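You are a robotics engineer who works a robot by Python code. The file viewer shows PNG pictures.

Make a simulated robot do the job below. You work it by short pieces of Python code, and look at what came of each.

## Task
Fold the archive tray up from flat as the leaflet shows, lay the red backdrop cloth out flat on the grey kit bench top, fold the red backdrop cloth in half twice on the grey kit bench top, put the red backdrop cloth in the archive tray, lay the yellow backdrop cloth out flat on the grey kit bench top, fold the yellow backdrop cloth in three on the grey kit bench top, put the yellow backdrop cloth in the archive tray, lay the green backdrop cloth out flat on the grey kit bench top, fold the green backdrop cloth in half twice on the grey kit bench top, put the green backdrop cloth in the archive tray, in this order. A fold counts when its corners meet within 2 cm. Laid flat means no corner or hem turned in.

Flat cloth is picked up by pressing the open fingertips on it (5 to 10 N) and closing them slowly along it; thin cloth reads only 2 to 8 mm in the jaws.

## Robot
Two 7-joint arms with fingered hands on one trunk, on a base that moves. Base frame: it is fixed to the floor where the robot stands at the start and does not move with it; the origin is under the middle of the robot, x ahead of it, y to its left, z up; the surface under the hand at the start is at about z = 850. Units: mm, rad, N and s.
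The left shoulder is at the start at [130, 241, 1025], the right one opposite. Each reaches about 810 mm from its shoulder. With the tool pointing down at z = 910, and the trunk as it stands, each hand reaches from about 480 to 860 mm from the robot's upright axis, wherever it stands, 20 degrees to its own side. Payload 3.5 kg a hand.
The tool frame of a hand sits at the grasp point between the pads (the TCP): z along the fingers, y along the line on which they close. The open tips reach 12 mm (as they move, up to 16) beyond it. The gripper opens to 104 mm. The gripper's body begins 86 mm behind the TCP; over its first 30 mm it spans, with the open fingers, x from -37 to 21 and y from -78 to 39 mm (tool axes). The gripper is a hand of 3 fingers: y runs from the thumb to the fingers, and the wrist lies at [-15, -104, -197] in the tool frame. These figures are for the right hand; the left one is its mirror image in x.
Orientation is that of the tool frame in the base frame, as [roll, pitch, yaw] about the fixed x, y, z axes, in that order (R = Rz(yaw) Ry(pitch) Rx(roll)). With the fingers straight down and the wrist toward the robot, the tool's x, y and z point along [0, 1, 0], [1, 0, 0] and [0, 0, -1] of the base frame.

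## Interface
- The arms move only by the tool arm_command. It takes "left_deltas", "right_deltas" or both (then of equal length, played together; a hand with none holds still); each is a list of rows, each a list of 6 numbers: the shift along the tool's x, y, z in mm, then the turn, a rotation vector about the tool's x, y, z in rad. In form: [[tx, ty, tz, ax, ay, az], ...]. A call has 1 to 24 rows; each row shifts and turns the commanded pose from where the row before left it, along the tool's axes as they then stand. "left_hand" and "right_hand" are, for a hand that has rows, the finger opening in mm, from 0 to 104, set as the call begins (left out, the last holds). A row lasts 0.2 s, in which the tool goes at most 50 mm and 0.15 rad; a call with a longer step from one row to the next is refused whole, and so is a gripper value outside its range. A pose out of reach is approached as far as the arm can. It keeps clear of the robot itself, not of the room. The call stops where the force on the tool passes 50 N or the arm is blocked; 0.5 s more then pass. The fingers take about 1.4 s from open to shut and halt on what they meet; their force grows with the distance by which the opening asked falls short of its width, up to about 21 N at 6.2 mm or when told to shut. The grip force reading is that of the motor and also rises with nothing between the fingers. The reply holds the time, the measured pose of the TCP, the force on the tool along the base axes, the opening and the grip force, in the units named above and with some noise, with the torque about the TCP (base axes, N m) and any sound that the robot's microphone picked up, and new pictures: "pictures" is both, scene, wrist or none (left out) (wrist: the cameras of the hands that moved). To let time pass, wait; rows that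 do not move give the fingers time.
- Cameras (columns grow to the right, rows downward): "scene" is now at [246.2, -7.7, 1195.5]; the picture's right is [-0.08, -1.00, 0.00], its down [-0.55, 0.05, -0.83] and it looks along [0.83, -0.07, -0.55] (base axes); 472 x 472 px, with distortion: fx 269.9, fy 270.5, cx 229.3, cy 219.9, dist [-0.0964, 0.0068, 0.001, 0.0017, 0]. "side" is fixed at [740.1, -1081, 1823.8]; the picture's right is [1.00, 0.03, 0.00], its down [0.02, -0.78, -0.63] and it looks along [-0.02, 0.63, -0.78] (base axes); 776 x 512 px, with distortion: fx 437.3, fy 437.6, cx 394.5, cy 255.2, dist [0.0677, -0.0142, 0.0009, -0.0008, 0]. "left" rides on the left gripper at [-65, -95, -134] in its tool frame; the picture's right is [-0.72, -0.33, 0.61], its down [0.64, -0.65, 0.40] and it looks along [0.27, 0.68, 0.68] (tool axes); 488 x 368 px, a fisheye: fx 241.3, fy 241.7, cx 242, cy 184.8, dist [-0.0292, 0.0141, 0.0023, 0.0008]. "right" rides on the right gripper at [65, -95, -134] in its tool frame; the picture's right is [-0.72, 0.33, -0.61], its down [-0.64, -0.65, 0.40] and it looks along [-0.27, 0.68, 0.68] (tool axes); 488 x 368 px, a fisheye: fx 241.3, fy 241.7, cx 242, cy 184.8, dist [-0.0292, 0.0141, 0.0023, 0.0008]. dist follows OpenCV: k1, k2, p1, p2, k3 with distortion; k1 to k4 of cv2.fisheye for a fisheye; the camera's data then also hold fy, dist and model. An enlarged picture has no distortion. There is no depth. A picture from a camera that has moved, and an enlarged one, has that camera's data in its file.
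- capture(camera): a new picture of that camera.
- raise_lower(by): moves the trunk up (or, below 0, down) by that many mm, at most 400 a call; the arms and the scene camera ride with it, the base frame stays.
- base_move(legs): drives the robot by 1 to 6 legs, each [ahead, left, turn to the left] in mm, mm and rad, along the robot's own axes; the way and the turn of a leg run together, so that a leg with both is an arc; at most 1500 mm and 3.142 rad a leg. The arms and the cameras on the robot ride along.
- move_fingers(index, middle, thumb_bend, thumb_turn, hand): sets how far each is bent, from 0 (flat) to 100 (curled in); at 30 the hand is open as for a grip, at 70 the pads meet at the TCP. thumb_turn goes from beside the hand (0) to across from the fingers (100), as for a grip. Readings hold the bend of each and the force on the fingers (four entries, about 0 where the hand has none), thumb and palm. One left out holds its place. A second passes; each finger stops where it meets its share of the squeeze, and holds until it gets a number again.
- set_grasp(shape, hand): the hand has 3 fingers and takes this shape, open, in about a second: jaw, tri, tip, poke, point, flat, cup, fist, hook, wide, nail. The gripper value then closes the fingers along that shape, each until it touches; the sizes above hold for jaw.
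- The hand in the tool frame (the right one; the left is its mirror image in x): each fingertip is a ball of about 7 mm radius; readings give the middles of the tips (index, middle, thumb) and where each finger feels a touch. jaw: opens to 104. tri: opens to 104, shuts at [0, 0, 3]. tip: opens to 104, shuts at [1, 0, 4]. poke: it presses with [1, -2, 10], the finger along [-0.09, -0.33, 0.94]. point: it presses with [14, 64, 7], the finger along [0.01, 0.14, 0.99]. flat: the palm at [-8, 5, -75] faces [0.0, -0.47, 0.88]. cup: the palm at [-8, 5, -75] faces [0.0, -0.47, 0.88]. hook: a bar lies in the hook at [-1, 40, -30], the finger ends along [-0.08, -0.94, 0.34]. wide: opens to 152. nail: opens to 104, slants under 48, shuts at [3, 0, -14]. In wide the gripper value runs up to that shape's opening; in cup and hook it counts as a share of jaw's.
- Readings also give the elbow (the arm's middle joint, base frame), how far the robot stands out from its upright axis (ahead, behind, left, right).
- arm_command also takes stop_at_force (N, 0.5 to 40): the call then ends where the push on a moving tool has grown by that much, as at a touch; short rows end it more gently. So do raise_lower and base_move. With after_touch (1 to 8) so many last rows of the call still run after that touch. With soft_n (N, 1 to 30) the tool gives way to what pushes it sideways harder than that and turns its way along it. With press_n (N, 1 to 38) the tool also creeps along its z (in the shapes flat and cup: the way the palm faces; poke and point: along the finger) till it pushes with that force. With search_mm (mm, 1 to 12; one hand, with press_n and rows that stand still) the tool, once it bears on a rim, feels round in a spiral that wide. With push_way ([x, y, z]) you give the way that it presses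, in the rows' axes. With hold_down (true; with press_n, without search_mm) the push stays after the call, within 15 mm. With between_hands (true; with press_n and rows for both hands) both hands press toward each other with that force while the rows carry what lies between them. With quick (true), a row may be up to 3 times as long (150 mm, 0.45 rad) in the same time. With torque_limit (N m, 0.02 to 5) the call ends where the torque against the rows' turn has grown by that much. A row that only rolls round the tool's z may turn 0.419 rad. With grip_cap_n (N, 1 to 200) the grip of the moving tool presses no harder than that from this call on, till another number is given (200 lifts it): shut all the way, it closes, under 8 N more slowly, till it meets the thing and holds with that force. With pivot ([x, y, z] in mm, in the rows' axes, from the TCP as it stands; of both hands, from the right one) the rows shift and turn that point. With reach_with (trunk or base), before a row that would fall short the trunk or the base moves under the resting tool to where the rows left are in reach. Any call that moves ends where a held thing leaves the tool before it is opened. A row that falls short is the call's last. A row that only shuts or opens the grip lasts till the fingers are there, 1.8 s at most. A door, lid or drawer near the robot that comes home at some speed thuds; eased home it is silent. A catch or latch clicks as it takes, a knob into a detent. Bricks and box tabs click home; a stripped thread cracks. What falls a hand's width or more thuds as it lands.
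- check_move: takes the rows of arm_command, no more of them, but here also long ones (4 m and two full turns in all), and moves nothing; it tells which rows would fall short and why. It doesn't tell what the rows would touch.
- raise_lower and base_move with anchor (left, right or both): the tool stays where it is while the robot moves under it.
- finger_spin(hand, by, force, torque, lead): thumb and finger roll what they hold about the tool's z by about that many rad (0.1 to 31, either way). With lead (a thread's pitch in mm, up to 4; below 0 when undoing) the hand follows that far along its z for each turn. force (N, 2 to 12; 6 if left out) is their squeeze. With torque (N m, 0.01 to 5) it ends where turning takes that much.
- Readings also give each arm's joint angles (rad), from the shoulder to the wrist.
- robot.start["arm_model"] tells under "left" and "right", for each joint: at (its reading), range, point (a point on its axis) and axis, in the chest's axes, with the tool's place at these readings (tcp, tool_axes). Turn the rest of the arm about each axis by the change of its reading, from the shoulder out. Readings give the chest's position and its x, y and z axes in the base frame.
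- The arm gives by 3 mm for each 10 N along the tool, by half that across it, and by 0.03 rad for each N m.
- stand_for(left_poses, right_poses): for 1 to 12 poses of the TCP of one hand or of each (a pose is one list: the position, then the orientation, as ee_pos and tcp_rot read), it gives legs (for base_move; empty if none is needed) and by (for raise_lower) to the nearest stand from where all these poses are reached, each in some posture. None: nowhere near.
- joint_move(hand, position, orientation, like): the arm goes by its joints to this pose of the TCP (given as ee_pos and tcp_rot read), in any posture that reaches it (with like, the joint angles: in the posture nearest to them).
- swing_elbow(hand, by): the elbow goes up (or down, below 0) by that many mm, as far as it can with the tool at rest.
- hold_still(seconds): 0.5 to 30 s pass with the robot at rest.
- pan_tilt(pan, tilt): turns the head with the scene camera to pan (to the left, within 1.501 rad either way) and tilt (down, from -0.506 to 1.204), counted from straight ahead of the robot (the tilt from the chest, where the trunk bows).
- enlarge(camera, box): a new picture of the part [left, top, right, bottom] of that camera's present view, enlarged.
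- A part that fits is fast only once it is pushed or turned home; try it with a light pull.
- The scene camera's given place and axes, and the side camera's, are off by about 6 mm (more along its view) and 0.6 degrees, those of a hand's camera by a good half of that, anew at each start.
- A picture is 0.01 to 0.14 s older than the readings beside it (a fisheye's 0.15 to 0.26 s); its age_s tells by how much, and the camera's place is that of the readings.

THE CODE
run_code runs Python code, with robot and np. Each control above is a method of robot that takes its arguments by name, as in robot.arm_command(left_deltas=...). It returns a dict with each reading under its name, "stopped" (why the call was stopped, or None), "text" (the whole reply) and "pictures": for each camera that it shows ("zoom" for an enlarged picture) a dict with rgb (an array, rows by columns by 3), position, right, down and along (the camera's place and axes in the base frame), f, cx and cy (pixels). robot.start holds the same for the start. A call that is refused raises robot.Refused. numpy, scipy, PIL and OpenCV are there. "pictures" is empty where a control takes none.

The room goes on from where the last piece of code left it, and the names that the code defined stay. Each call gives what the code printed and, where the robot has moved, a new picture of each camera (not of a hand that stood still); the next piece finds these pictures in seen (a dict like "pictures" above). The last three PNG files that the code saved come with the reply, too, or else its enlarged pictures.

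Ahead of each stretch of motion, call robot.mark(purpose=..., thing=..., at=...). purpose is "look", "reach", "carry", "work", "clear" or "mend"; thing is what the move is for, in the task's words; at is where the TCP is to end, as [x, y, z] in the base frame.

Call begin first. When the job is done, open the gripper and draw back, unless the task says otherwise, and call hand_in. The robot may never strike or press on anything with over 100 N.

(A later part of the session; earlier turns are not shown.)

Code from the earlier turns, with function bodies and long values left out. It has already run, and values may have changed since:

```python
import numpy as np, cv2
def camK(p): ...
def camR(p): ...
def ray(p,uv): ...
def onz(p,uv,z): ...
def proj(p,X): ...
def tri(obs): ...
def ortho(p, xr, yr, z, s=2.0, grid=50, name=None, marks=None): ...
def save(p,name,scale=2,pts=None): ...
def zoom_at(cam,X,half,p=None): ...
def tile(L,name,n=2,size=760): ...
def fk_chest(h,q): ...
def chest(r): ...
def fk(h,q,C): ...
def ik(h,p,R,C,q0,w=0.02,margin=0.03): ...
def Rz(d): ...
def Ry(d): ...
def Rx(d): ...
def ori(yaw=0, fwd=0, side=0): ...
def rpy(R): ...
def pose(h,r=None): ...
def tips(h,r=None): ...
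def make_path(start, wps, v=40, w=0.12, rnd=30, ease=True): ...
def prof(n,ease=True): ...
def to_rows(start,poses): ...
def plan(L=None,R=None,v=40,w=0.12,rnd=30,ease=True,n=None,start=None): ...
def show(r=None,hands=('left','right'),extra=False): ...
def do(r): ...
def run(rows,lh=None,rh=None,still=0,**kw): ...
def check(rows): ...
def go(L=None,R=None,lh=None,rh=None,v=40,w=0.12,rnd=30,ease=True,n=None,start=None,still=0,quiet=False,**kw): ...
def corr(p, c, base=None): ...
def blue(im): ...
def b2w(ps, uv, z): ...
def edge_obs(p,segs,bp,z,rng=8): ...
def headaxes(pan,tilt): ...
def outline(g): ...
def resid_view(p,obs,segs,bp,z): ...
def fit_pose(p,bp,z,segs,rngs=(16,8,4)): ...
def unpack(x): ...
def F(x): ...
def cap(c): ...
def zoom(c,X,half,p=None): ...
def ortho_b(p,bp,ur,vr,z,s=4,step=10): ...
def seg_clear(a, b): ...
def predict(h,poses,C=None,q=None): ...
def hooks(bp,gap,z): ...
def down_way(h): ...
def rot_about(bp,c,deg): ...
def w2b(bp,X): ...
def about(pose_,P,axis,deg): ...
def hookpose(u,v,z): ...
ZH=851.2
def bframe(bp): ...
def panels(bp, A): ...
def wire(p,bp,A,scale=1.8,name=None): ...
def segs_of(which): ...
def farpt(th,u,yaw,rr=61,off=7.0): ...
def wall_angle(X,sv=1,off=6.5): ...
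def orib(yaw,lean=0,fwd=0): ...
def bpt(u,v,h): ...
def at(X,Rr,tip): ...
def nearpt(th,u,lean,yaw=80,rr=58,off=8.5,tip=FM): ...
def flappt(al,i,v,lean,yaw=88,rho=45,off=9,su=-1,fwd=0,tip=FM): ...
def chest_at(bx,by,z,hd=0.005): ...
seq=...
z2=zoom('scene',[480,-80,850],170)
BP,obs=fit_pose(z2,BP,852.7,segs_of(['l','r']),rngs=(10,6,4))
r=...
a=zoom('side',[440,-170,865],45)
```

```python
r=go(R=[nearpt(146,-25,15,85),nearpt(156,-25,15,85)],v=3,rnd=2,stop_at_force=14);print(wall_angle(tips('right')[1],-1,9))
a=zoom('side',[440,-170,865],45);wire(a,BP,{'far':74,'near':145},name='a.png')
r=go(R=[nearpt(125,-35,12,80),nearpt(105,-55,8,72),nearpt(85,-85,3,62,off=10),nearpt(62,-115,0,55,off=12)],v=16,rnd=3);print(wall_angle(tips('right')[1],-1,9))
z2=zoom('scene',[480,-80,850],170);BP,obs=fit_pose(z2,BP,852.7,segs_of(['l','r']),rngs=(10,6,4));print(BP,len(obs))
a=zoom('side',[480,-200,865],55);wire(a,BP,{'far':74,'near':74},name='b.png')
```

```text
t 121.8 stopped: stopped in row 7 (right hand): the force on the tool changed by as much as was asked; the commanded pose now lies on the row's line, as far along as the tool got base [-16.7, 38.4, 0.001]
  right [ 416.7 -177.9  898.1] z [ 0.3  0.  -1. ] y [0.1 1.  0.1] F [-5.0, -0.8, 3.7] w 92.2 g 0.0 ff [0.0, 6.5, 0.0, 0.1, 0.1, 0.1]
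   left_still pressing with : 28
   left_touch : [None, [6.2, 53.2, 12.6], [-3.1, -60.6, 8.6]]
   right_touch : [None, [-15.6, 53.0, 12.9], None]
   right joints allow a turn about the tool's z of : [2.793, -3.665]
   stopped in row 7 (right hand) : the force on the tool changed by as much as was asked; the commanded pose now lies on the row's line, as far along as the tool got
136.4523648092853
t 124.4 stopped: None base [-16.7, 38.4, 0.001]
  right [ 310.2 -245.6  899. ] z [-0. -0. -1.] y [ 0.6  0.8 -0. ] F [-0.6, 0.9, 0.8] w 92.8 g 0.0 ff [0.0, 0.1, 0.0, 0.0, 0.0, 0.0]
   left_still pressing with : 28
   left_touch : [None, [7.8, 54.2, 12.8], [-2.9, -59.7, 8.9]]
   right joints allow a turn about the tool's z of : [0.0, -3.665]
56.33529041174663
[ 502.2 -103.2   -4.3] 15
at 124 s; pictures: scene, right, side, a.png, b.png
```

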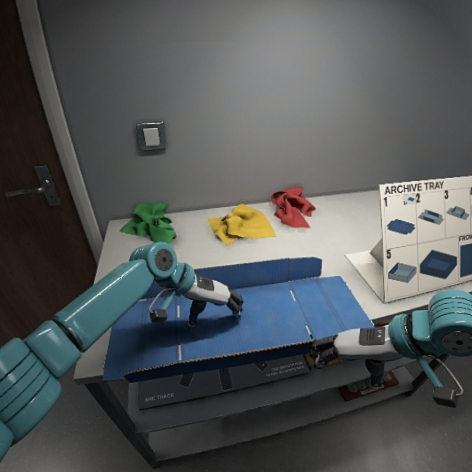

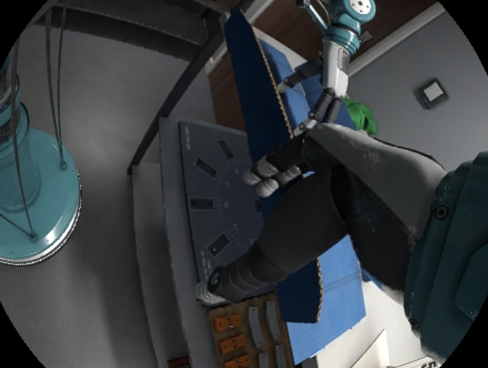

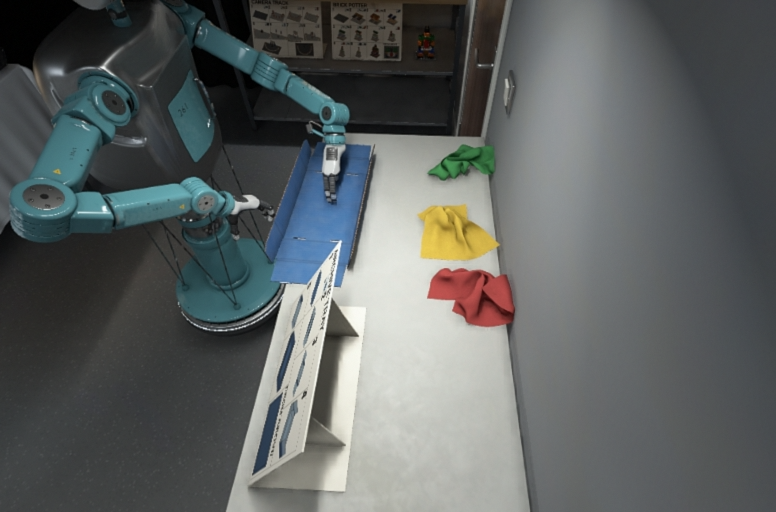

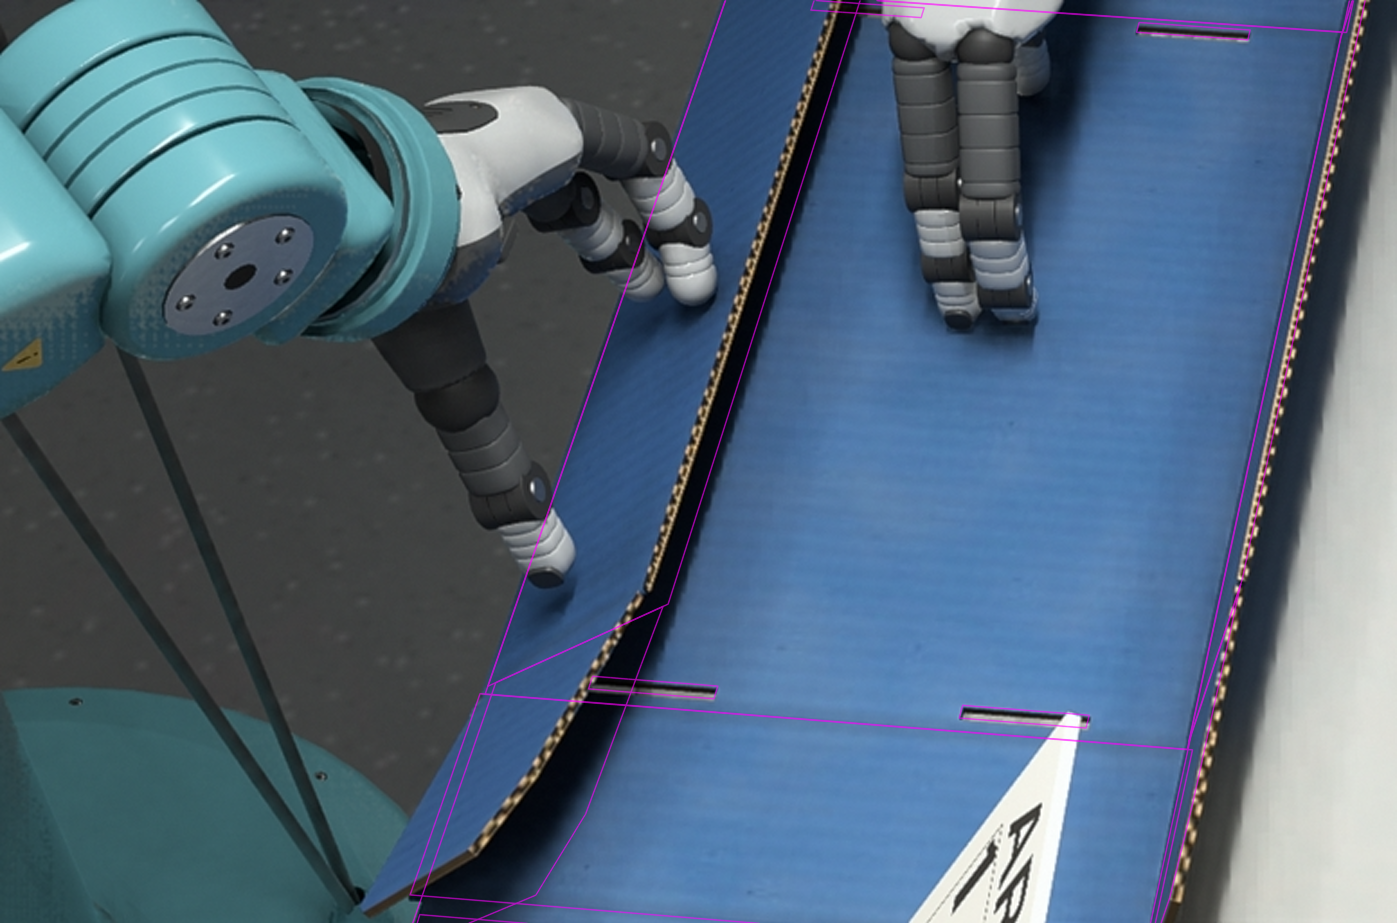

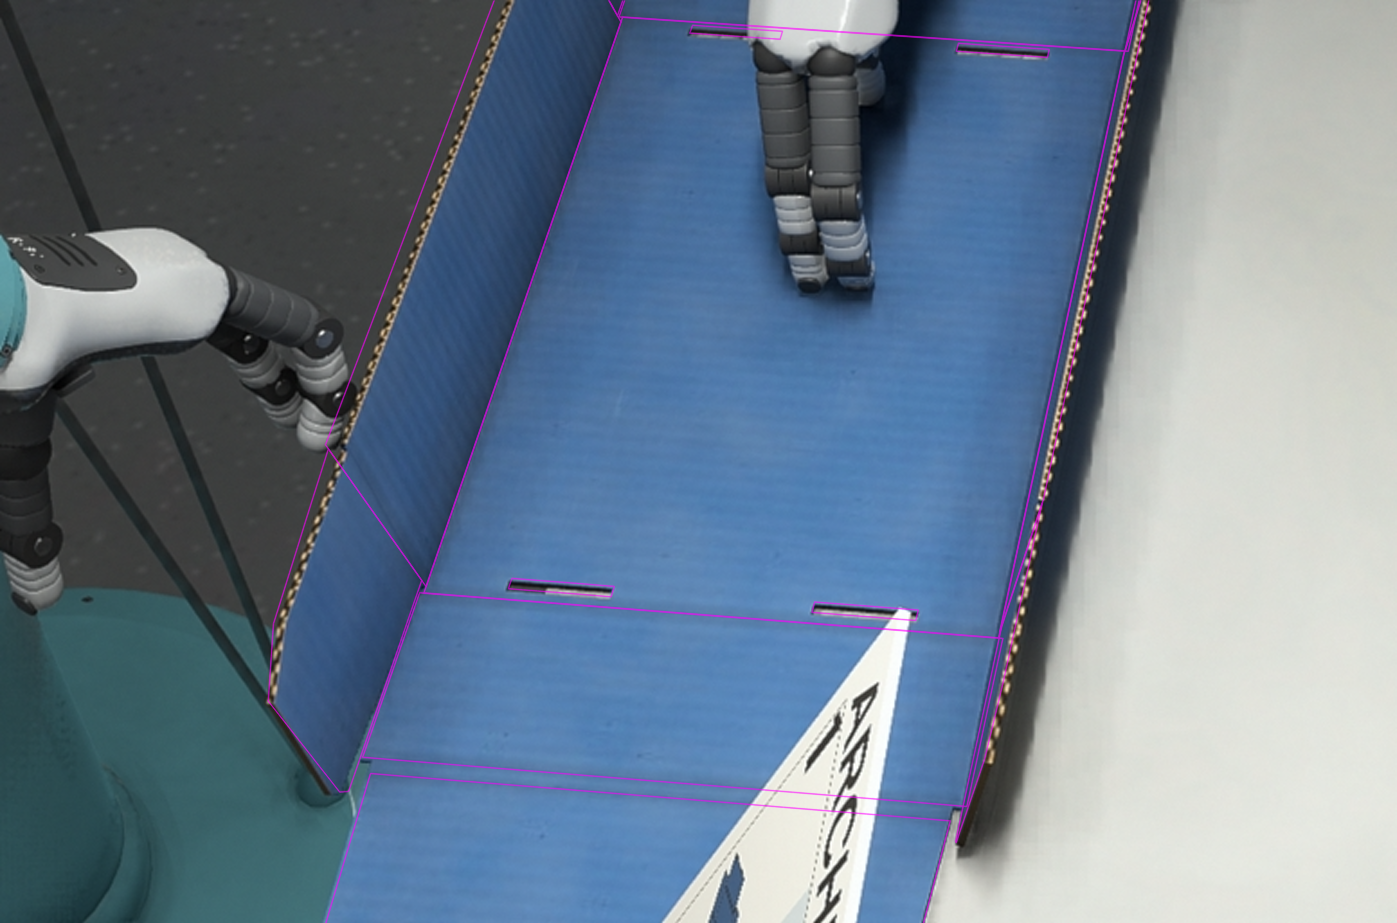

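```python
FC92=np.array([-2.7,53.6,3.7])
def earpt(su,sv,eps,thw,yaw,a=70,h=46,tip=FC92,extra=0):
    O,eu,ev,ez=bframe(BP);t=np.radians(thw);e_=np.radians(eps)
    d=sv*ev*np.cos(t)+ez*np.sin(t);n=-sv*ev*np.sin(t)+ez*np.cos(t)
    e=su*eu*np.cos(e_)+n*np.sin(e_);m=su*eu*np.sin(e_)-n*np.cos(e_)
    P=O+sv*101.5*ev+su*150*eu+a*e
    # contact on the top edge if the ear leans over the finger, else at the tip's height
    b=66 if m[2]<0 else (ZH+h-P[2])/d[2]
    P=P+b*d;mh=np.array([m[0],m[1],0]);mh/=np.linalg.norm(mh);Rr=orib(yaw)
    P=P+mh*(9+8.5*abs(Rr[:,0]@mh)+extra);P[2]=ZH+h
    return at(P,Rr,tip)
A={'far':74,'near':78}
seq=[earpt(-1,-1,0,78,55,extra=8),earpt(-1,-1,15,82,58),earpt(-1,-1,35,84,62),earpt(-1,-1,55,84,67),earpt(-1,-1,75,82,72),earpt(-1,-1,95,78,77),earpt(-1,-1,115,75,82),earpt(-1,-1,130,73,85),earpt(-1,-1,140,72,87)]
rows=plan(R=seq,v=22,rnd=6);print(check(rows));predict('right',seq[::4])
robot.mark(purpose='work',thing='archive tray',at=seq[-1][0].tolist())
r=run(rows);show(extra=True)
a=zoom('side',[470,-250,880],45);wire(a,BP,{'far':74,'near':73,'enr':140},name='a.png')
b=zoom('scene',[460,-220,880],70);wire(b,BP,{'far':74,'near':73,'enr':140},name='b.png')
```

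```text
every row is in reach
right fingertips at the last pose, as now bent (base frame): [[428.0, -205.0, 897.0], [445.0, -207.0, 897.0], [420.0, -312.0, 898.0]]
right [ 310.8 -351.9  900.9] err 0.1 0.001 q [0.75, 1.75, -1.25, 2.06, 2.06, -0.48, -1.0] elbow [  35.4 -503.7 1258.5] wrist [ 256.4 -442.  1098.3] leaflet 196
right [ 420.  -325.   900.9] err 0.0 0.0 q [1.0, 1.31, -1.19, 1.64, 1.98, -0.94, -1.12] elbow [ 131.8 -486.1 1175.6] wrist [ 394.2 -427.3 1098.2] leaflet 150
right [ 427.4 -258.1  900.9] err 0.0 0.0 q [1.08, 1.14, -1.22, 1.63, 1.92, -1.07, -1.17] elbow [ 174.2 -464.1 1155.2] wrist [ 429.1 -363.6 1098.2] leaflet 184
t 128.1 stopped: None base [-16.7, 38.4, 0.001]
  left [513.2 -41.7 863.5] z [ 0. -0. -1.] y [-0. -1.  0.] F [-0.6, 2.1, 28.7] w 91.6 g 0.1 ff [0.0, 13.8, 0.0, 0.1, 15.4, 0.0]
    q [1.141, -0.056, -1.089, 0.799, 1.384, -1.094, -1.005] elbow [309.1, 238.1, 1091.6] tips [[506.8, -93.4, 860.2], [523.4, -93.4, 860.3], [514.2, 11.1, 859.3]]
  right [ 427.4 -257.7  900.1] z [-0.  0. -1.] y [0.1 1.  0. ] F [0.5, -1.1, 0.0] w 90.5 g 0.1 ff [0.5, 0.0, 0.0, 0.1, 0.0, 0.1]
    q [0.895, 1.094, -0.965, 1.63, 1.817, -1.161, -1.14] elbow [169.9, -459.6, 1132.8] tips [[428.6, -204.2, 896.3], [445.2, -207.0, 896.0], [420.0, -310.6, 897.4]]
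   left_still pressing with : 28
   left_touch : [None, [7.3, 53.7, 11.4], [-3.4, -59.1, 8.7]]
   right_touch : [[9.9, 58.1, 10.5], None, None]
   right joints allow a turn about the tool's z of : [3.491, -2.269]
at 128 s; pictures: scene, right, side, a.png, b.png
```

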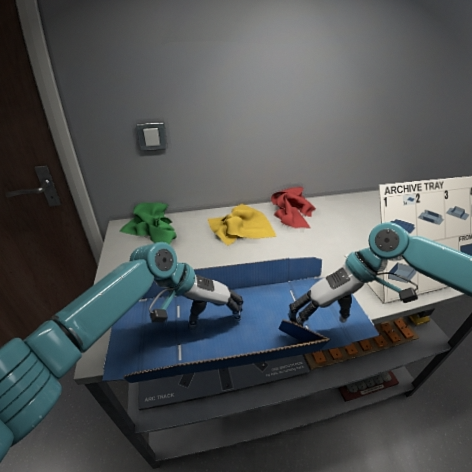

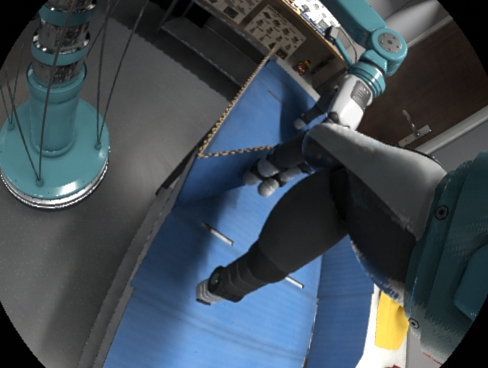

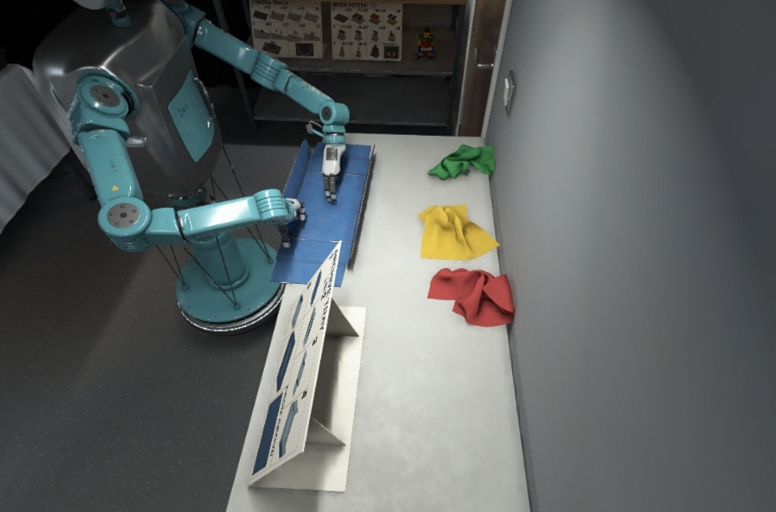

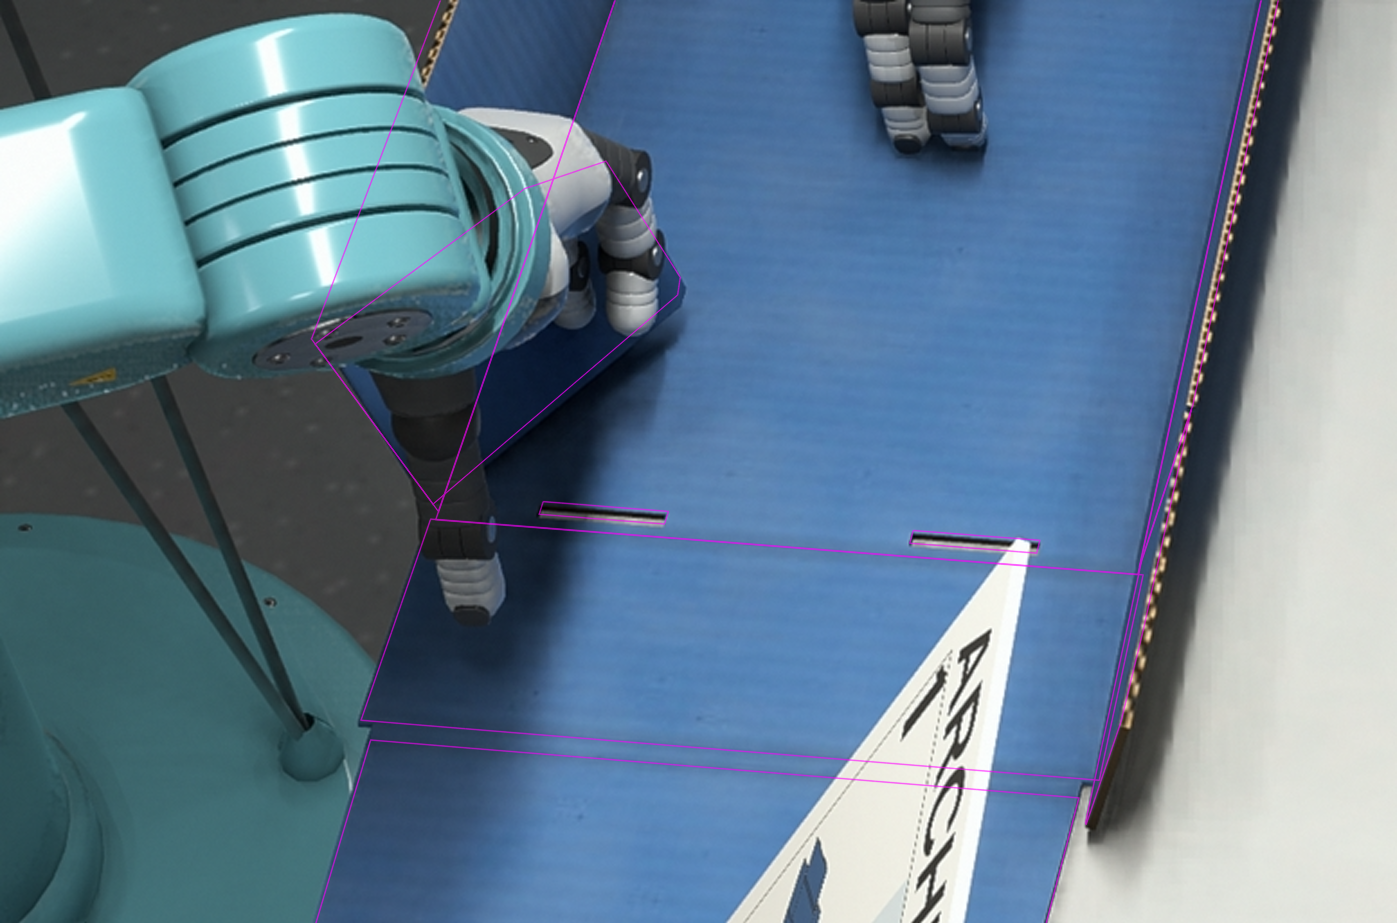

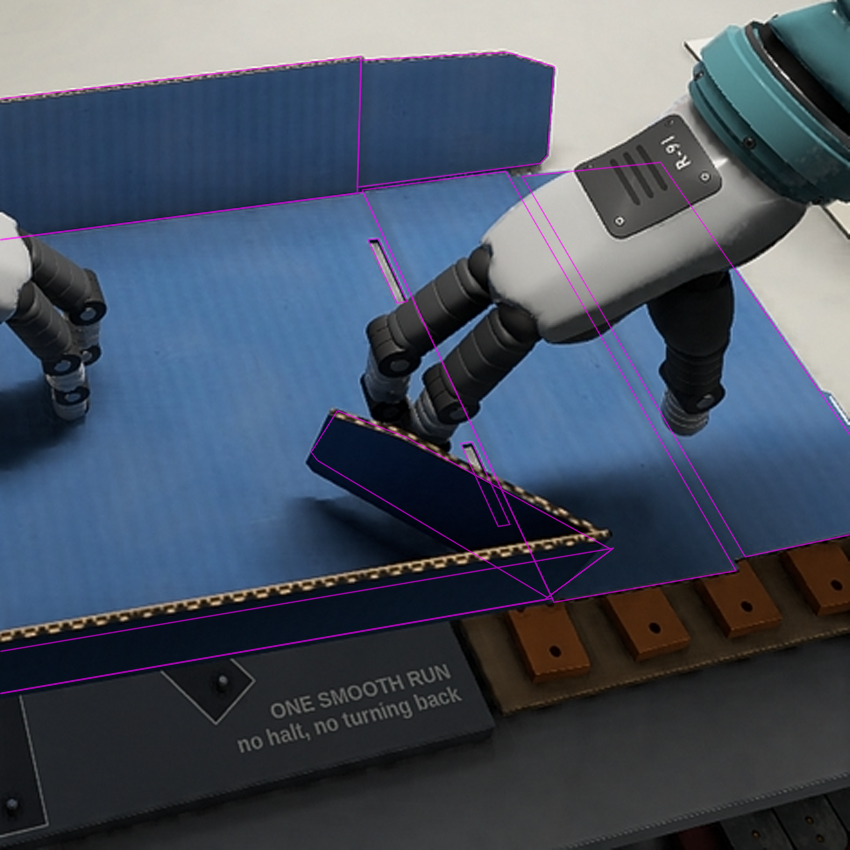

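```python
robot.mark(purpose='reach',thing='archive tray',at=earpt(-1,1,0,74,20,extra=8)[0].tolist())
e0=earpt(-1,1,0,74,20,extra=9)
seq=[earpt(-1,-1,120,77,82),earpt(-1,-1,100,78,75),earpt(-1,-1,80,78,65),earpt(-1,-1,62,78,55,h=55),at(bpt(-215,30,95),orib(38),FC92),(e0[0]+[0,0,48],e0[1]),e0]
rows=plan(R=seq,v=28,rnd=10);print(check(rows));predict('right',seq[-3:])
r=run(rows);show(hands=['right'],extra=True)
a=zoom('side',[470,-250,880],45);wire(a,BP,{'far':74,'near':78,'enr':80},name='a.png')
b=zoom('scene',[460,-220,880],70);wire(b,BP,{'far':74,'near':78,'enr':80},name='b.png')
```

```text
every row is in reach
right fingertips at the last pose, as now bent (base frame): [[623.0, -326.0, 897.0], [627.0, -342.0, 897.0], [521.0, -360.0, 898.0]]
right [ 469.8 -347.3  949.9] err 0.0 0.0 q [0.88, 1.33, -0.91, 1.74, 1.56, -0.86, -0.3] elbow [ 122.4 -489.2 1177.2] wrist [ 391.3 -417.8 1147.1] leaflet 132
right [ 573.5 -345.   948.9] err 0.0 0.0 q [1.08, 1.01, -0.96, 1.4, 1.24, -0.96, 0.03] elbow [ 202.9 -444.  1145.3] wrist [ 477.  -387.8 1146.1] leaflet 115
right [ 573.5 -345.   900.9] err 0.0 0.0 q [1.01, 0.97, -0.99, 1.33, 1.22, -0.85, 0.0] elbow [ 203.1 -436.7 1127.6] wrist [ 477.  -387.8 1098.1] leaflet 109
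t 131.6 stopped: None base [-16.7, 38.4, 0.001]
  right [ 574.8 -345.6  901.4] z [ 0. -0. -1.] y [1.  0.3 0. ] F [0.8, 0.4, 0.3] w 90.5 g 0.0 ff [0.0, 0.0, 0.0, 0.0, 0.1, 0.1]
    q [0.997, 0.967, -0.962, 1.346, 1.199, -0.866, 0.007] elbow [203.3, -435.3, 1124.3] tips [[624.5, -325.8, 897.5], [628.4, -342.1, 897.3], [523.3, -359.5, 898.7]]
   left_still pressing with : 28
   left_touch : [None, [7.2, 53.4, 12.5], [-3.7, -60.9, 9.2]]
   right joints allow a turn about the tool's z of : [2.269, -0.873]
at 132 s; pictures: scene, right, side, a.png, b.png
```

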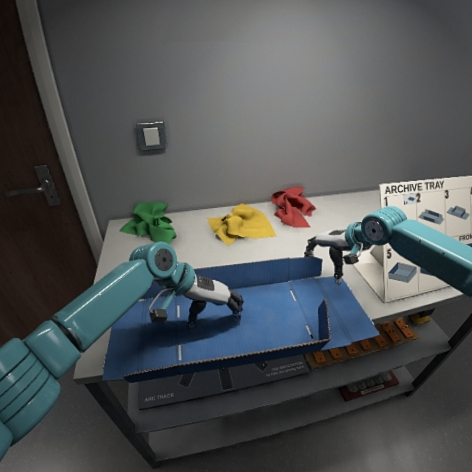

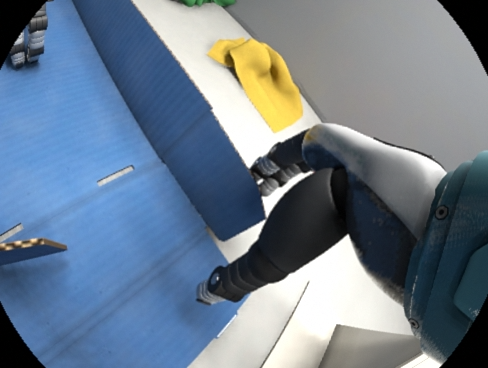

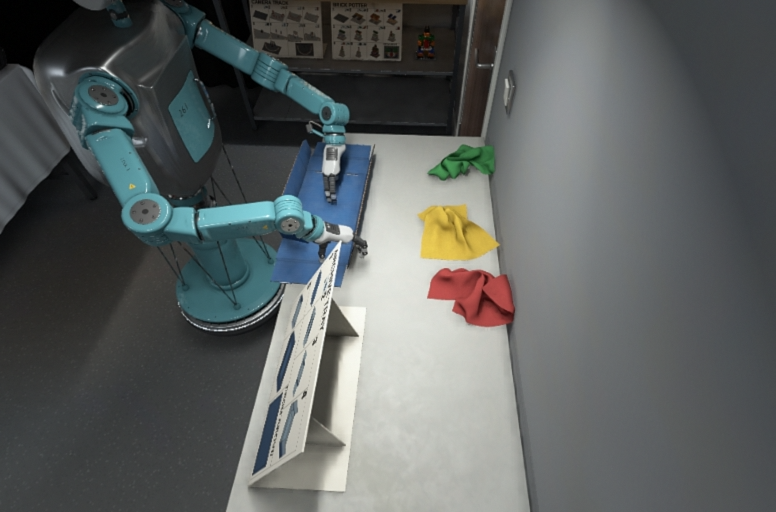

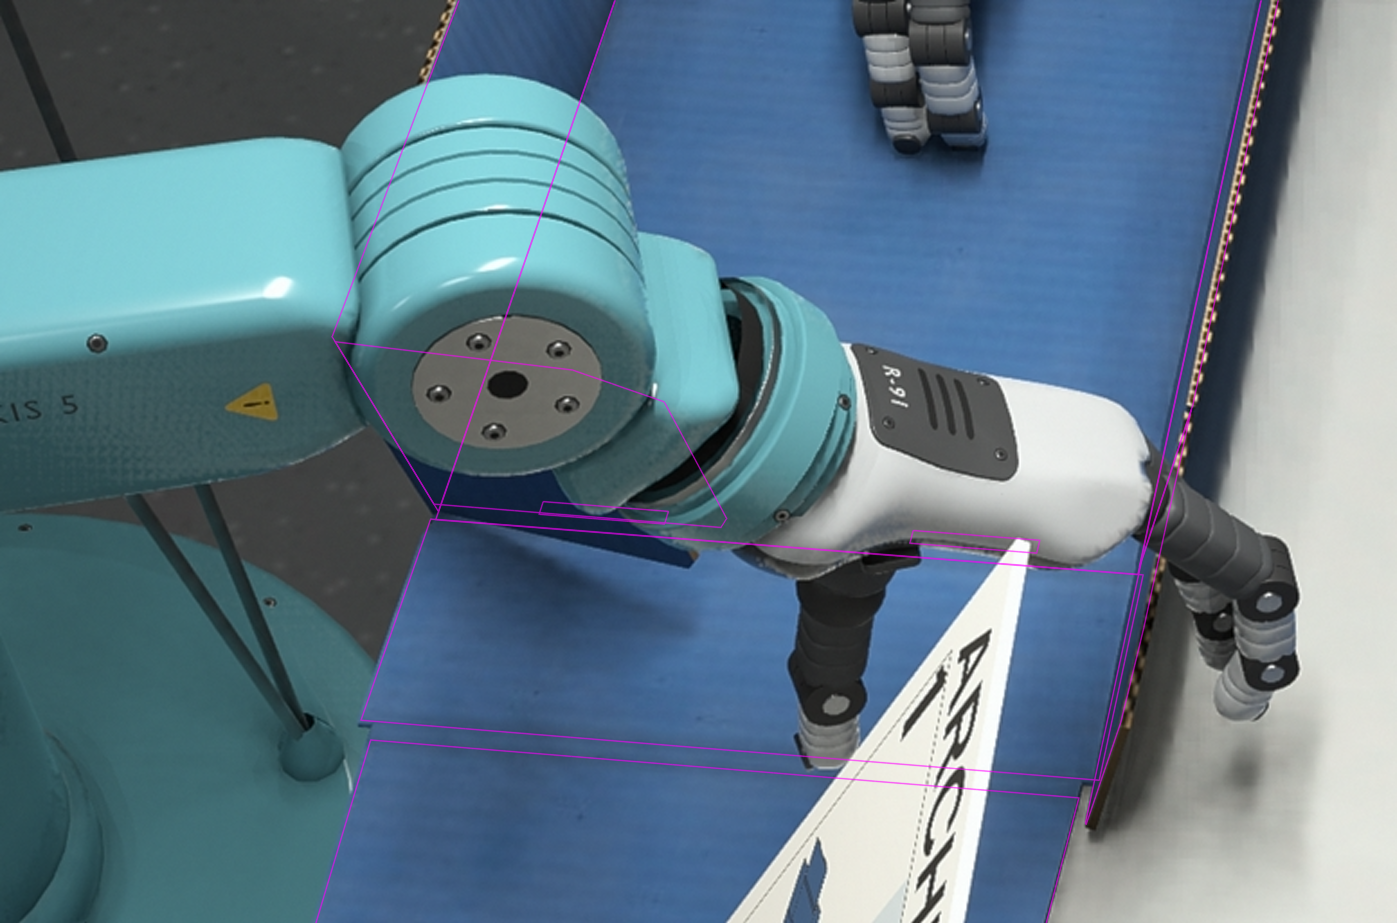

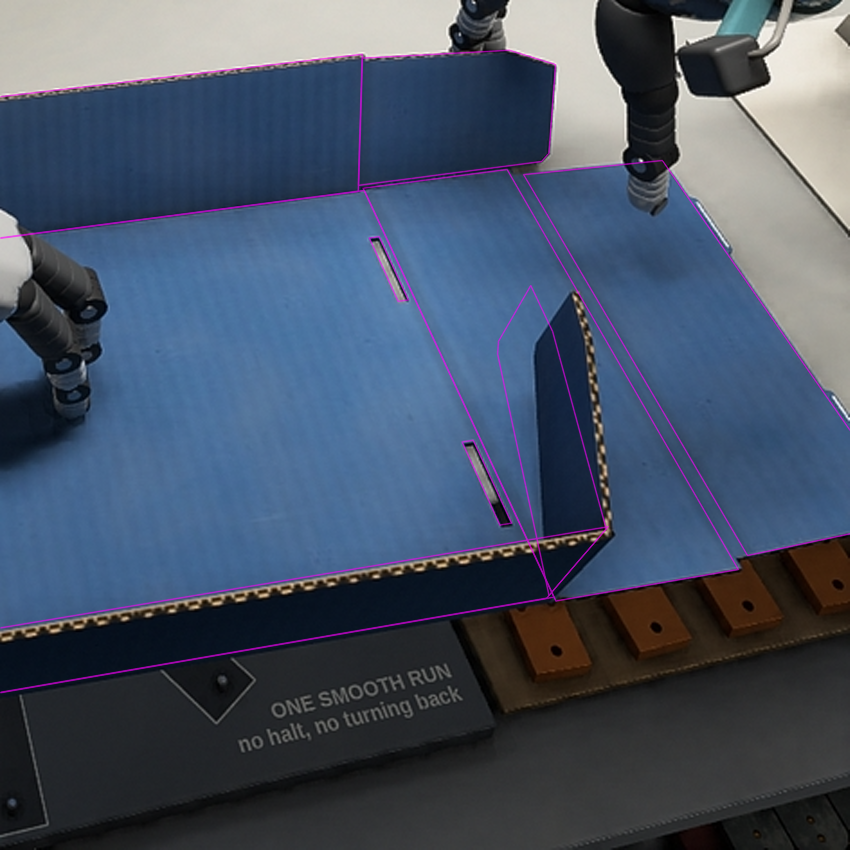

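```python
A.update(near=76.5,enr=70)
seq=[earpt(-1,1,15,78,22),earpt(-1,1,35,79,27),earpt(-1,1,55,79,35),earpt(-1,1,75,77,45),earpt(-1,1,95,74,58),earpt(-1,1,115,73,70),earpt(-1,1,135,72,80),earpt(-1,1,150,72,85),earpt(-1,1,158,72,87)]
for p,R in seq: print(w2b(BP,p+R@[0,-53,2]),end='')
rows=plan(R=seq,v=22,rnd=6);print(check(rows));predict('right',seq[::2])
robot.mark(purpose='work',thing='archive tray',at=seq[-1][0].tolist())
```

```text
[[-258.8   11.3]][[-262.9   -8.1]][[-263.5  -21.2]][[-257.4  -22.7]][[-245.7  -17.7]][[-228.4    6.3]][[-214.9   33.8]][[-203.6   54.1]][[-197.9   65.3]]every row is in reach
right fingertips at the last pose, as now bent (base frame): [[558.0, -200.0, 898.0], [575.0, -202.0, 898.0], [551.0, -307.0, 898.0]]
right [ 544.5 -346.   900.9] err 0.0 0.0 q [0.94, 1.06, -0.96, 1.48, 1.23, -0.84, 0.02] elbow [ 178.7 -454.7 1130.6] wrist [ 449.5 -392.1 1098.1] leaflet 112
right [ 506.9 -337.3  900.9] err 0.0 0.0 q [0.87, 1.15, -0.94, 1.57, 1.43, -0.82, -0.27] elbow [ 155.8 -469.  1139.2] wrist [ 424.7 -403.5 1098.1] leaflet 121
right [ 497.4 -304.1  900.9] err 0.0 0.0 q [0.9, 1.06, -0.9, 1.47, 1.66, -1.0, -0.77] elbow [ 175.3 -454.7 1126.1] wrist [ 447.7 -397.2 1098.2] leaflet 137
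right [ 532.8 -268.7  900.9] err 0.0 0.0 q [1.08, 0.78, -0.93, 1.09, 1.72, -1.3, -1.23] elbow [ 243.5 -399.  1116.6] wrist [ 521.5 -373.5 1098.2] leaflet 122
right [ 559.1 -252.9  900.9] err 0.0 0.0 q [1.2, 0.61, -0.96, 0.79, 1.71, -1.4, -1.43] elbow [ 282.3 -355.7 1126.2] wrist [ 560.7 -358.3 1098.2] leaflet 121
at 132 s; pictures: scene, side
```

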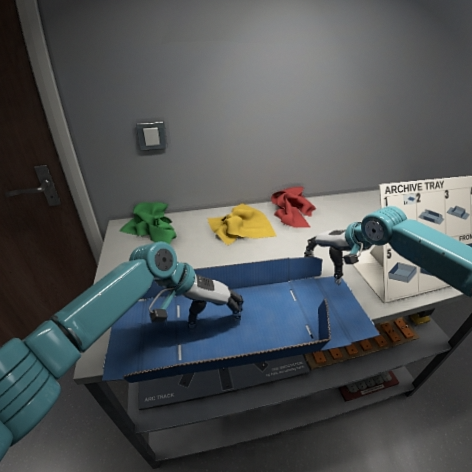

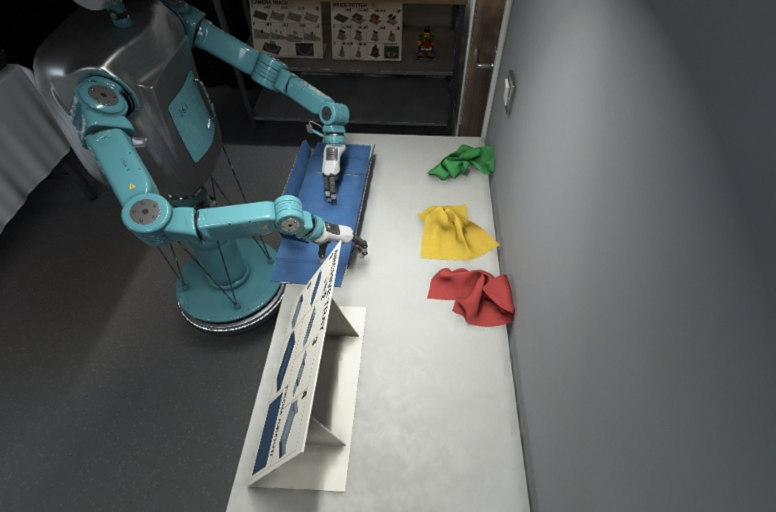

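```python
r=run(rows);show(hands=['right'])
b=zoom('scene',[500,-220,880],70);wire(b,BP,dict(A,efr=158),name='a.png')
robot.mark(purpose='reach',thing='archive tray',at=flappt(0,0,-82,55,85,off=22)[0].tolist())
FM92=np.array([-11.3,54,3.9])
seq=[earpt(-1,1,135,73,80),earpt(-1,1,110,74,68),earpt(-1,1,88,74,60,h=50),earpt(-1,1,72,74,58,h=58),at(bpt(-235,0,75),orib(62,10),FM92),at(bpt(-268,-100,50),orib(75,35),FM92),at(bpt(-276,-128,0),orib(84,52),FM92),at(bpt(-278,-112,-22),orib(85,55),FM92),flappt(0,0,-80,55,85,off=25,tip=FM92)]
rows=plan(R=seq,v=28,rnd=10);print(check(rows));predict('right',seq[-5:])
r=run(rows);show(hands=['right'],extra=True)
b=zoom('scene',[470,-260,880],85);wire(b,BP,dict(A,efr=80),name='b.png')
a=zoom('side',[470,-280,880],50);wire(a,BP,dict(A,efr=80),name='c.png')
```

```text
t 134.7 stopped: None base [-16.8, 38.4, 0.001]
  right [ 556.9 -251.6  901.2] z [-0.  0. -1.] y [0.1 1.  0. ] F [-0.7, -1.2, 0.4] w 92.3 g 0.0 ff [0.1, 0.5, 0.0, 0.0, 0.0, 0.0]
   left_still pressing with : 28
   left_touch : [None, [6.8, 54.8, 12.0], [-3.0, -58.8, 8.6]]
   right_touch : [None, [-14.8, 61.4, 5.5], None]
   right joints allow a turn about the tool's z of : [3.491, -0.175]
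every row is in reach
right fingertips at the last pose, as now bent (base frame): [[392.0, -375.0, 811.0], [402.0, -375.0, 825.0], [381.0, -481.0, 809.0]]
right [ 446.  -377.1  923.9] err 0.0 0.0 q [0.87, 1.42, -1.06, 1.63, 2.06, -0.76, -1.2] elbow [ 102.1 -495.7 1191.2] wrist [ 369.4 -470.9 1112. ] leaflet 107
right [ 356.1 -410.3  890.1] err 0.1 0.001 q [1.69, 1.78, -2.24, 1.82, 2.83, -0.49, -2.54] elbow [   2.2 -501.4 1213.7] wrist [ 225.3 -505.4 1044.9] leaflet 124
right [ 336.4 -420.1  840.3] err 24.5 0.116 q [1.93, 1.91, -2.54, 1.82, 2.83, -0.49, -2.97] elbow [ -33.  -491.8 1187.8] wrist [ 182.  -505.9 1009.2] leaflet 137
right [ 353.3 -423.7  818.4] err 40.5 0.202 q [1.91, 1.83, -2.54, 1.81, 2.83, -0.43, -2.97] elbow [ -12.6 -497.3 1194.7] wrist [ 198.3 -501.5 1010.9] leaflet 125
right [ 385.2 -426.1  815.4] err 45.8 0.244 q [1.91, 1.73, -2.54, 1.78, 2.83, -0.36, -2.9] elbow [  19.1 -502.2 1202.2] wrist [ 229.8 -495.6 1018.2] leaflet 100
t 139.9 stopped: None base [-16.8, 38.4, 0.001]
  right [ 385.2 -426.5  814.5] z [ 0.8 -0.1 -0.6] y [0.1 1.  0.1] F [-0.1, -1.0, -0.7] w 91.6 g 0.0 ff [0.1, 0.0, 0.0, 0.0, 0.0, 0.0]
    q [-0.195, 0.524, 0.553, 1.452, 1.749, -1.176, -2.611] elbow [-6.9, -368.6, 979.2] tips [[391.7, -374.7, 810.6], [401.2, -375.3, 825.1], [380.5, -479.5, 808.8]]
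   left_still pressing with : 28
   left_touch : [None, [7.2, 54.3, 12.2], [-2.9, -59.2, 9.9]]
   right joints allow a turn about the tool's z of : [1.92, -4.189]
at 140 s; pictures: scene, right, side, a.png, b.png, c.png
```

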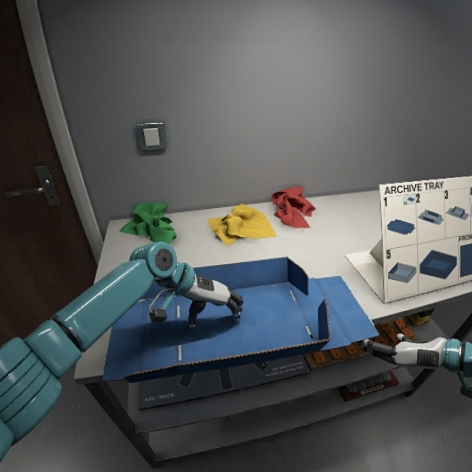

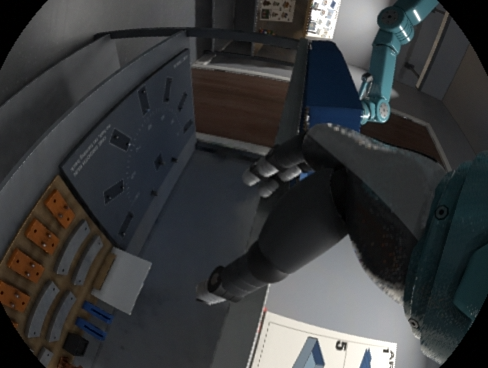

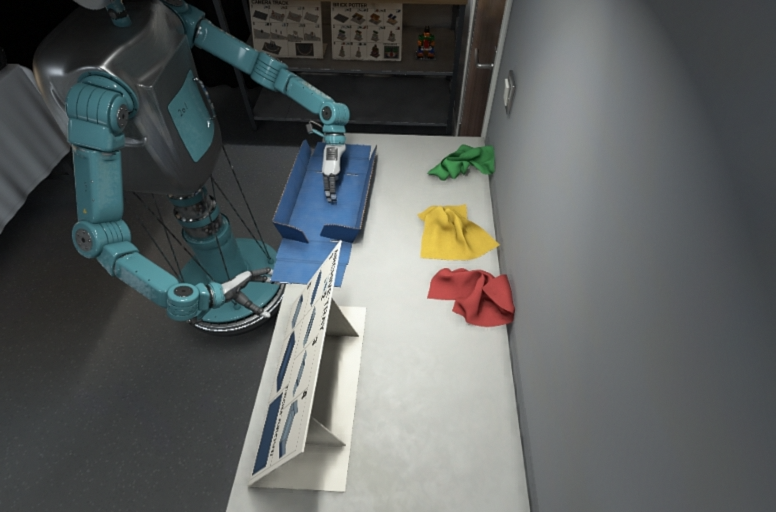

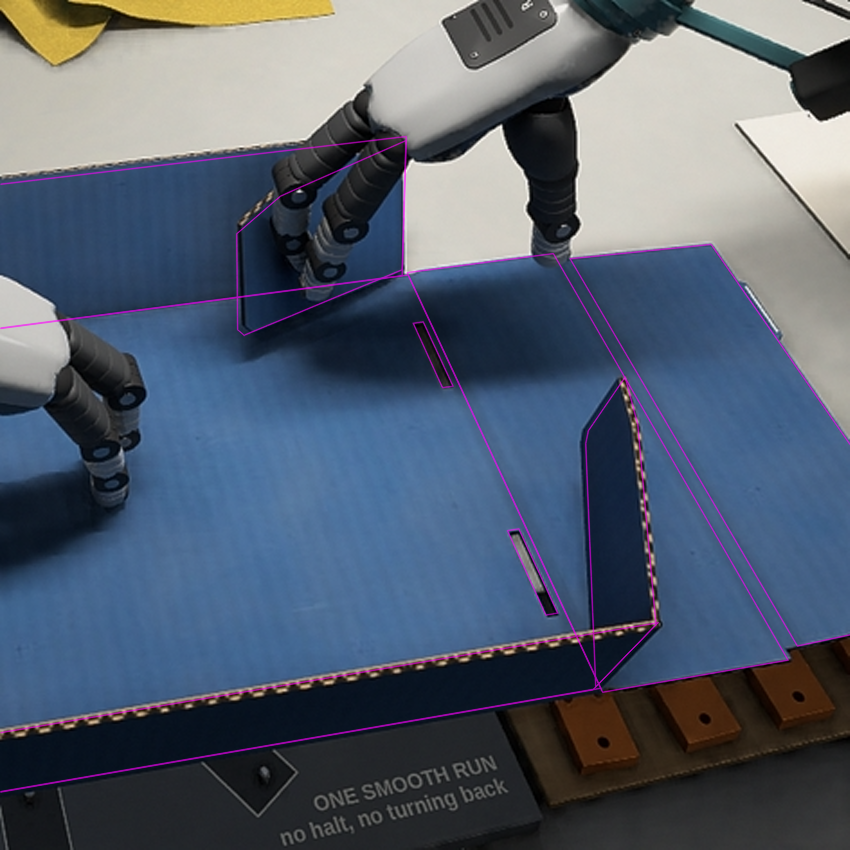

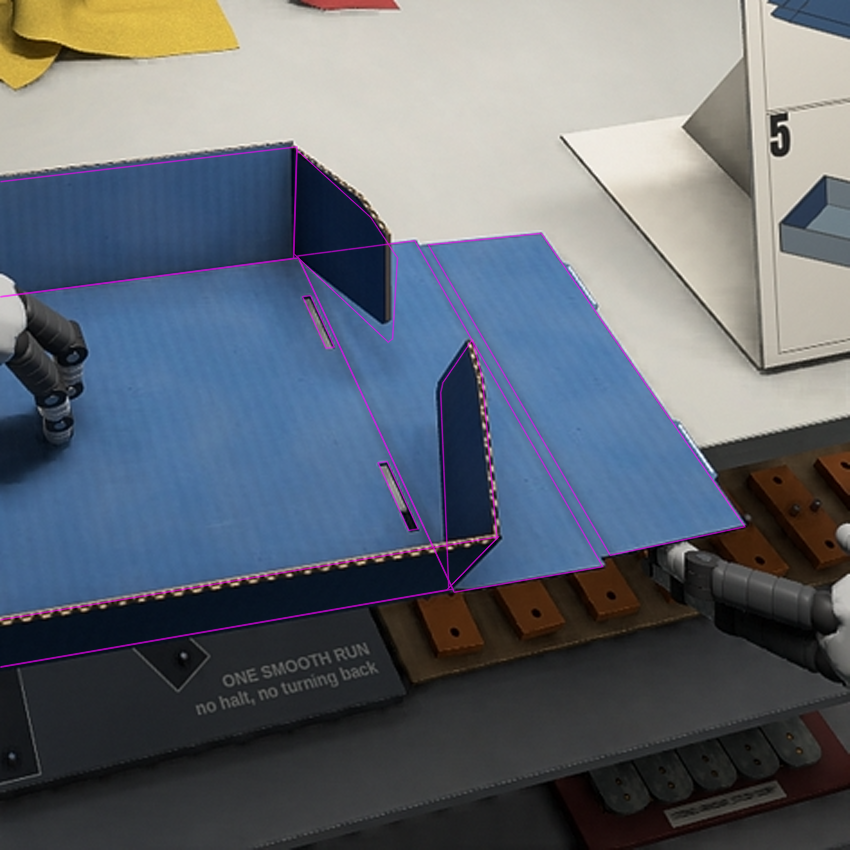

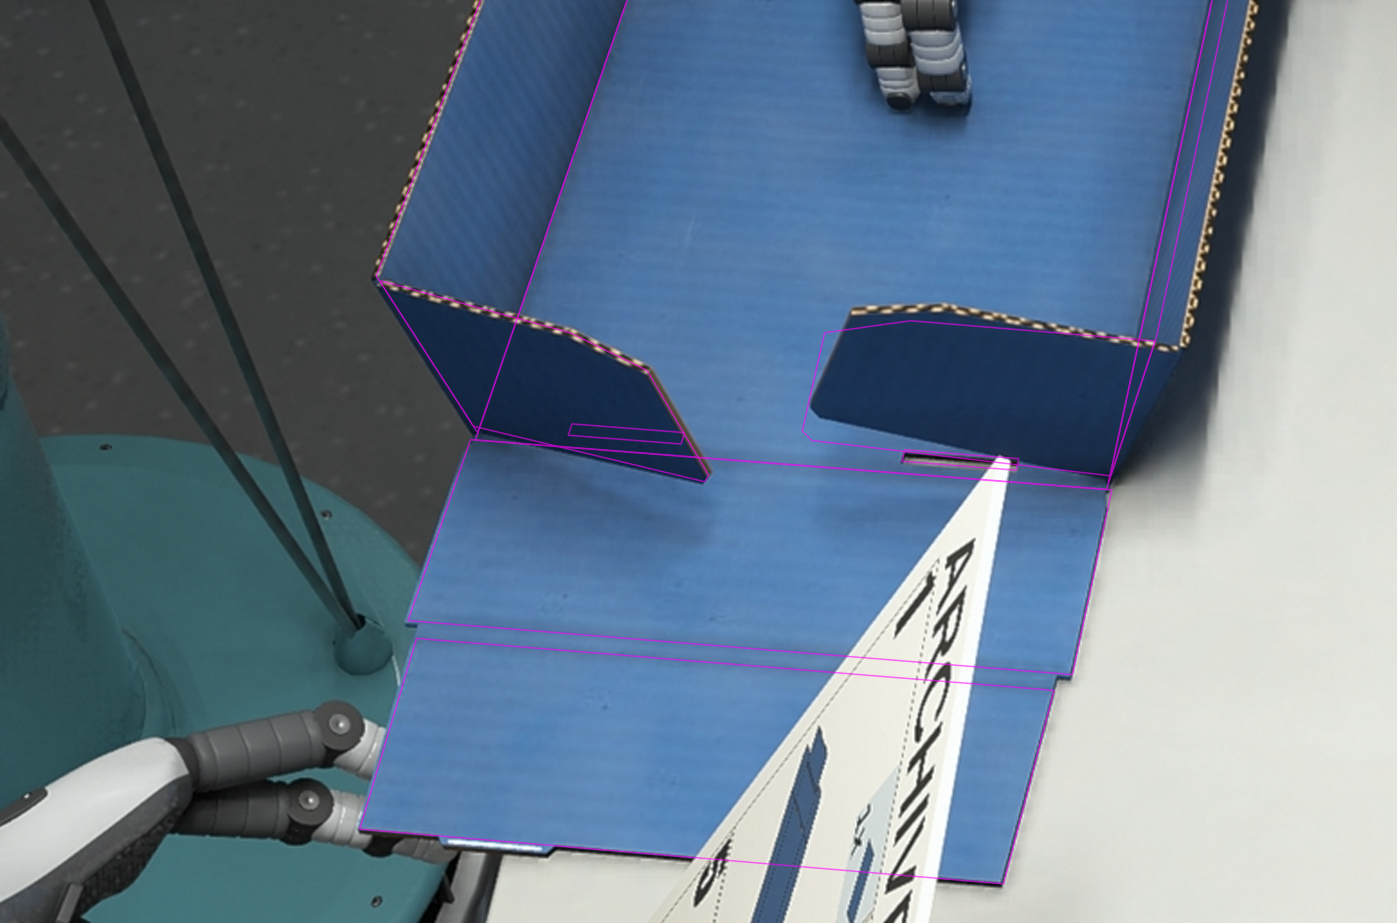

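```python
A.update(far=68,efr=78)
FM58=np.array([-10.5,36.5,4.2])
def fp(al,i,v,lean,fwd,yaw=88,rho=45,off=9,tip=FM58): return flappt(al,i,v,lean,yaw,rho,off,-1,fwd,tip)
seq=[fp(8,0,-80,55,0,85,off=22,tip=(FM58+FM92)/2),fp(20,2,-78,52,4,86,off=17),fp(35,4,-74,45,9,87,off=13),fp(50,5,-66,36,14,off=10),fp(65,6,-55,26,18),fp(80,8,-40,16,20),fp(90,15,-25,8,20,90,48),fp(90,35,-10,3,20,90,50)]
rows=plan(R=seq,v=17,w=0.09,rnd=6);print(check(rows),len(rows['right']));predict('right',seq[1::2])
robot.mark(purpose='work',thing='archive tray',at=seq[-1][0].tolist())
r=run(rows,rh=58);show(extra=True);print(r['right_fingertips'])
b=zoom('scene',[470,-240,900],75);wire(b,BP,dict(A,efr=90,enr=90,wr=90,ir=35),name='b.png')
a=zoom('left',[500,-250,900],90);wire(a,BP,dict(A,efr=90,enr=90,wr=90,ir=35),name='c.png')
```

```text
every row is in reach
right fingertips at the last pose, as now bent (base frame): [[468.0, -217.0, 982.0], [485.0, -218.0, 983.0], [468.0, -317.0, 947.0]] 18
right [ 391.7 -407.8  870.5] err 0.0 0.0 q [-0.23, 0.61, 0.56, 1.63, 1.75, -1.22, -2.38] elbow [ -10.6 -386.9  998.5] wrist [ 238.  -515.2  992.6] leaflet 94
right [ 409.1 -371.2  933. ] err 0.0 0.0 q [-0.04, 0.84, 0.4, 1.63, 1.84, -1.39, -1.97] elbow [  42.2 -434.6 1038.3] wrist [ 308.4 -513.4 1073.3] leaflet 131
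right [ 437.4 -311.3  963.3] err 0.0 0.0 q [0.37, 0.85, 0.07, 1.52, 1.83, -1.55, -1.55] elbow [ 122.8 -430.4 1050.1] wrist [ 392.7 -474.3 1109.7] leaflet 152
right [ 469.8 -266.7  967.9] err 0.0 0.0 q [0.69, 0.73, -0.16, 1.32, 1.73, -1.68, -1.35] elbow [ 193.1 -399.4 1058.3] wrist [ 464.5 -432.3 1118.2] leaflet 133
t 144.0 stopped: None base [-16.7, 38.4, 0.001]
  left [514.2 -40.  863.5] z [ 0. -0. -1.] y [-0. -1.  0.] F [-0.1, 1.4, 28.6] w 90.1 g 0.1 ff [0.0, 13.8, 0.1, 0.1, 15.1, 0.0]
    q [1.143, -0.056, -1.087, 0.799, 1.384, -1.096, -1.007] elbow [308.8, 236.9, 1090.4] tips [[507.8, -91.7, 860.2], [524.0, -92.0, 861.9], [515.5, 12.7, 858.9]]
  right [ 471.5 -267.8  969.4] z [ 0.1  0.3 -0.9] y [0.1 0.9 0.3] F [-0.2, -2.0, 0.0] w 59.4 g 0.1 ff [0.5, 1.7, 0.1, 0.0, 0.0, 0.1]
    q [0.712, 0.78, -0.244, 1.307, 1.799, -1.63, -1.37] elbow [193.7, -411.3, 1070.8] tips [[468.2, -232.6, 978.3], [484.7, -234.4, 978.4], [469.6, -301.1, 954.4]]
   left_still pressing with : 28
   left_touch : [None, [7.7, 54.5, 12.4], [-2.8, -59.0, 10.1]]
   right_touch : [[9.2, 38.4, 12.5], [-10.8, 53.0, -3.3], None]
   right joints allow a turn about the tool's z of : [3.84, -1.745]
[[5.5, 35.9, 3.3], [-11.1, 35.1, 3.8], [0.2, -36.5, 2.7]]
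at 144 s; pictures: scene, right, side, b.png, c.png
```

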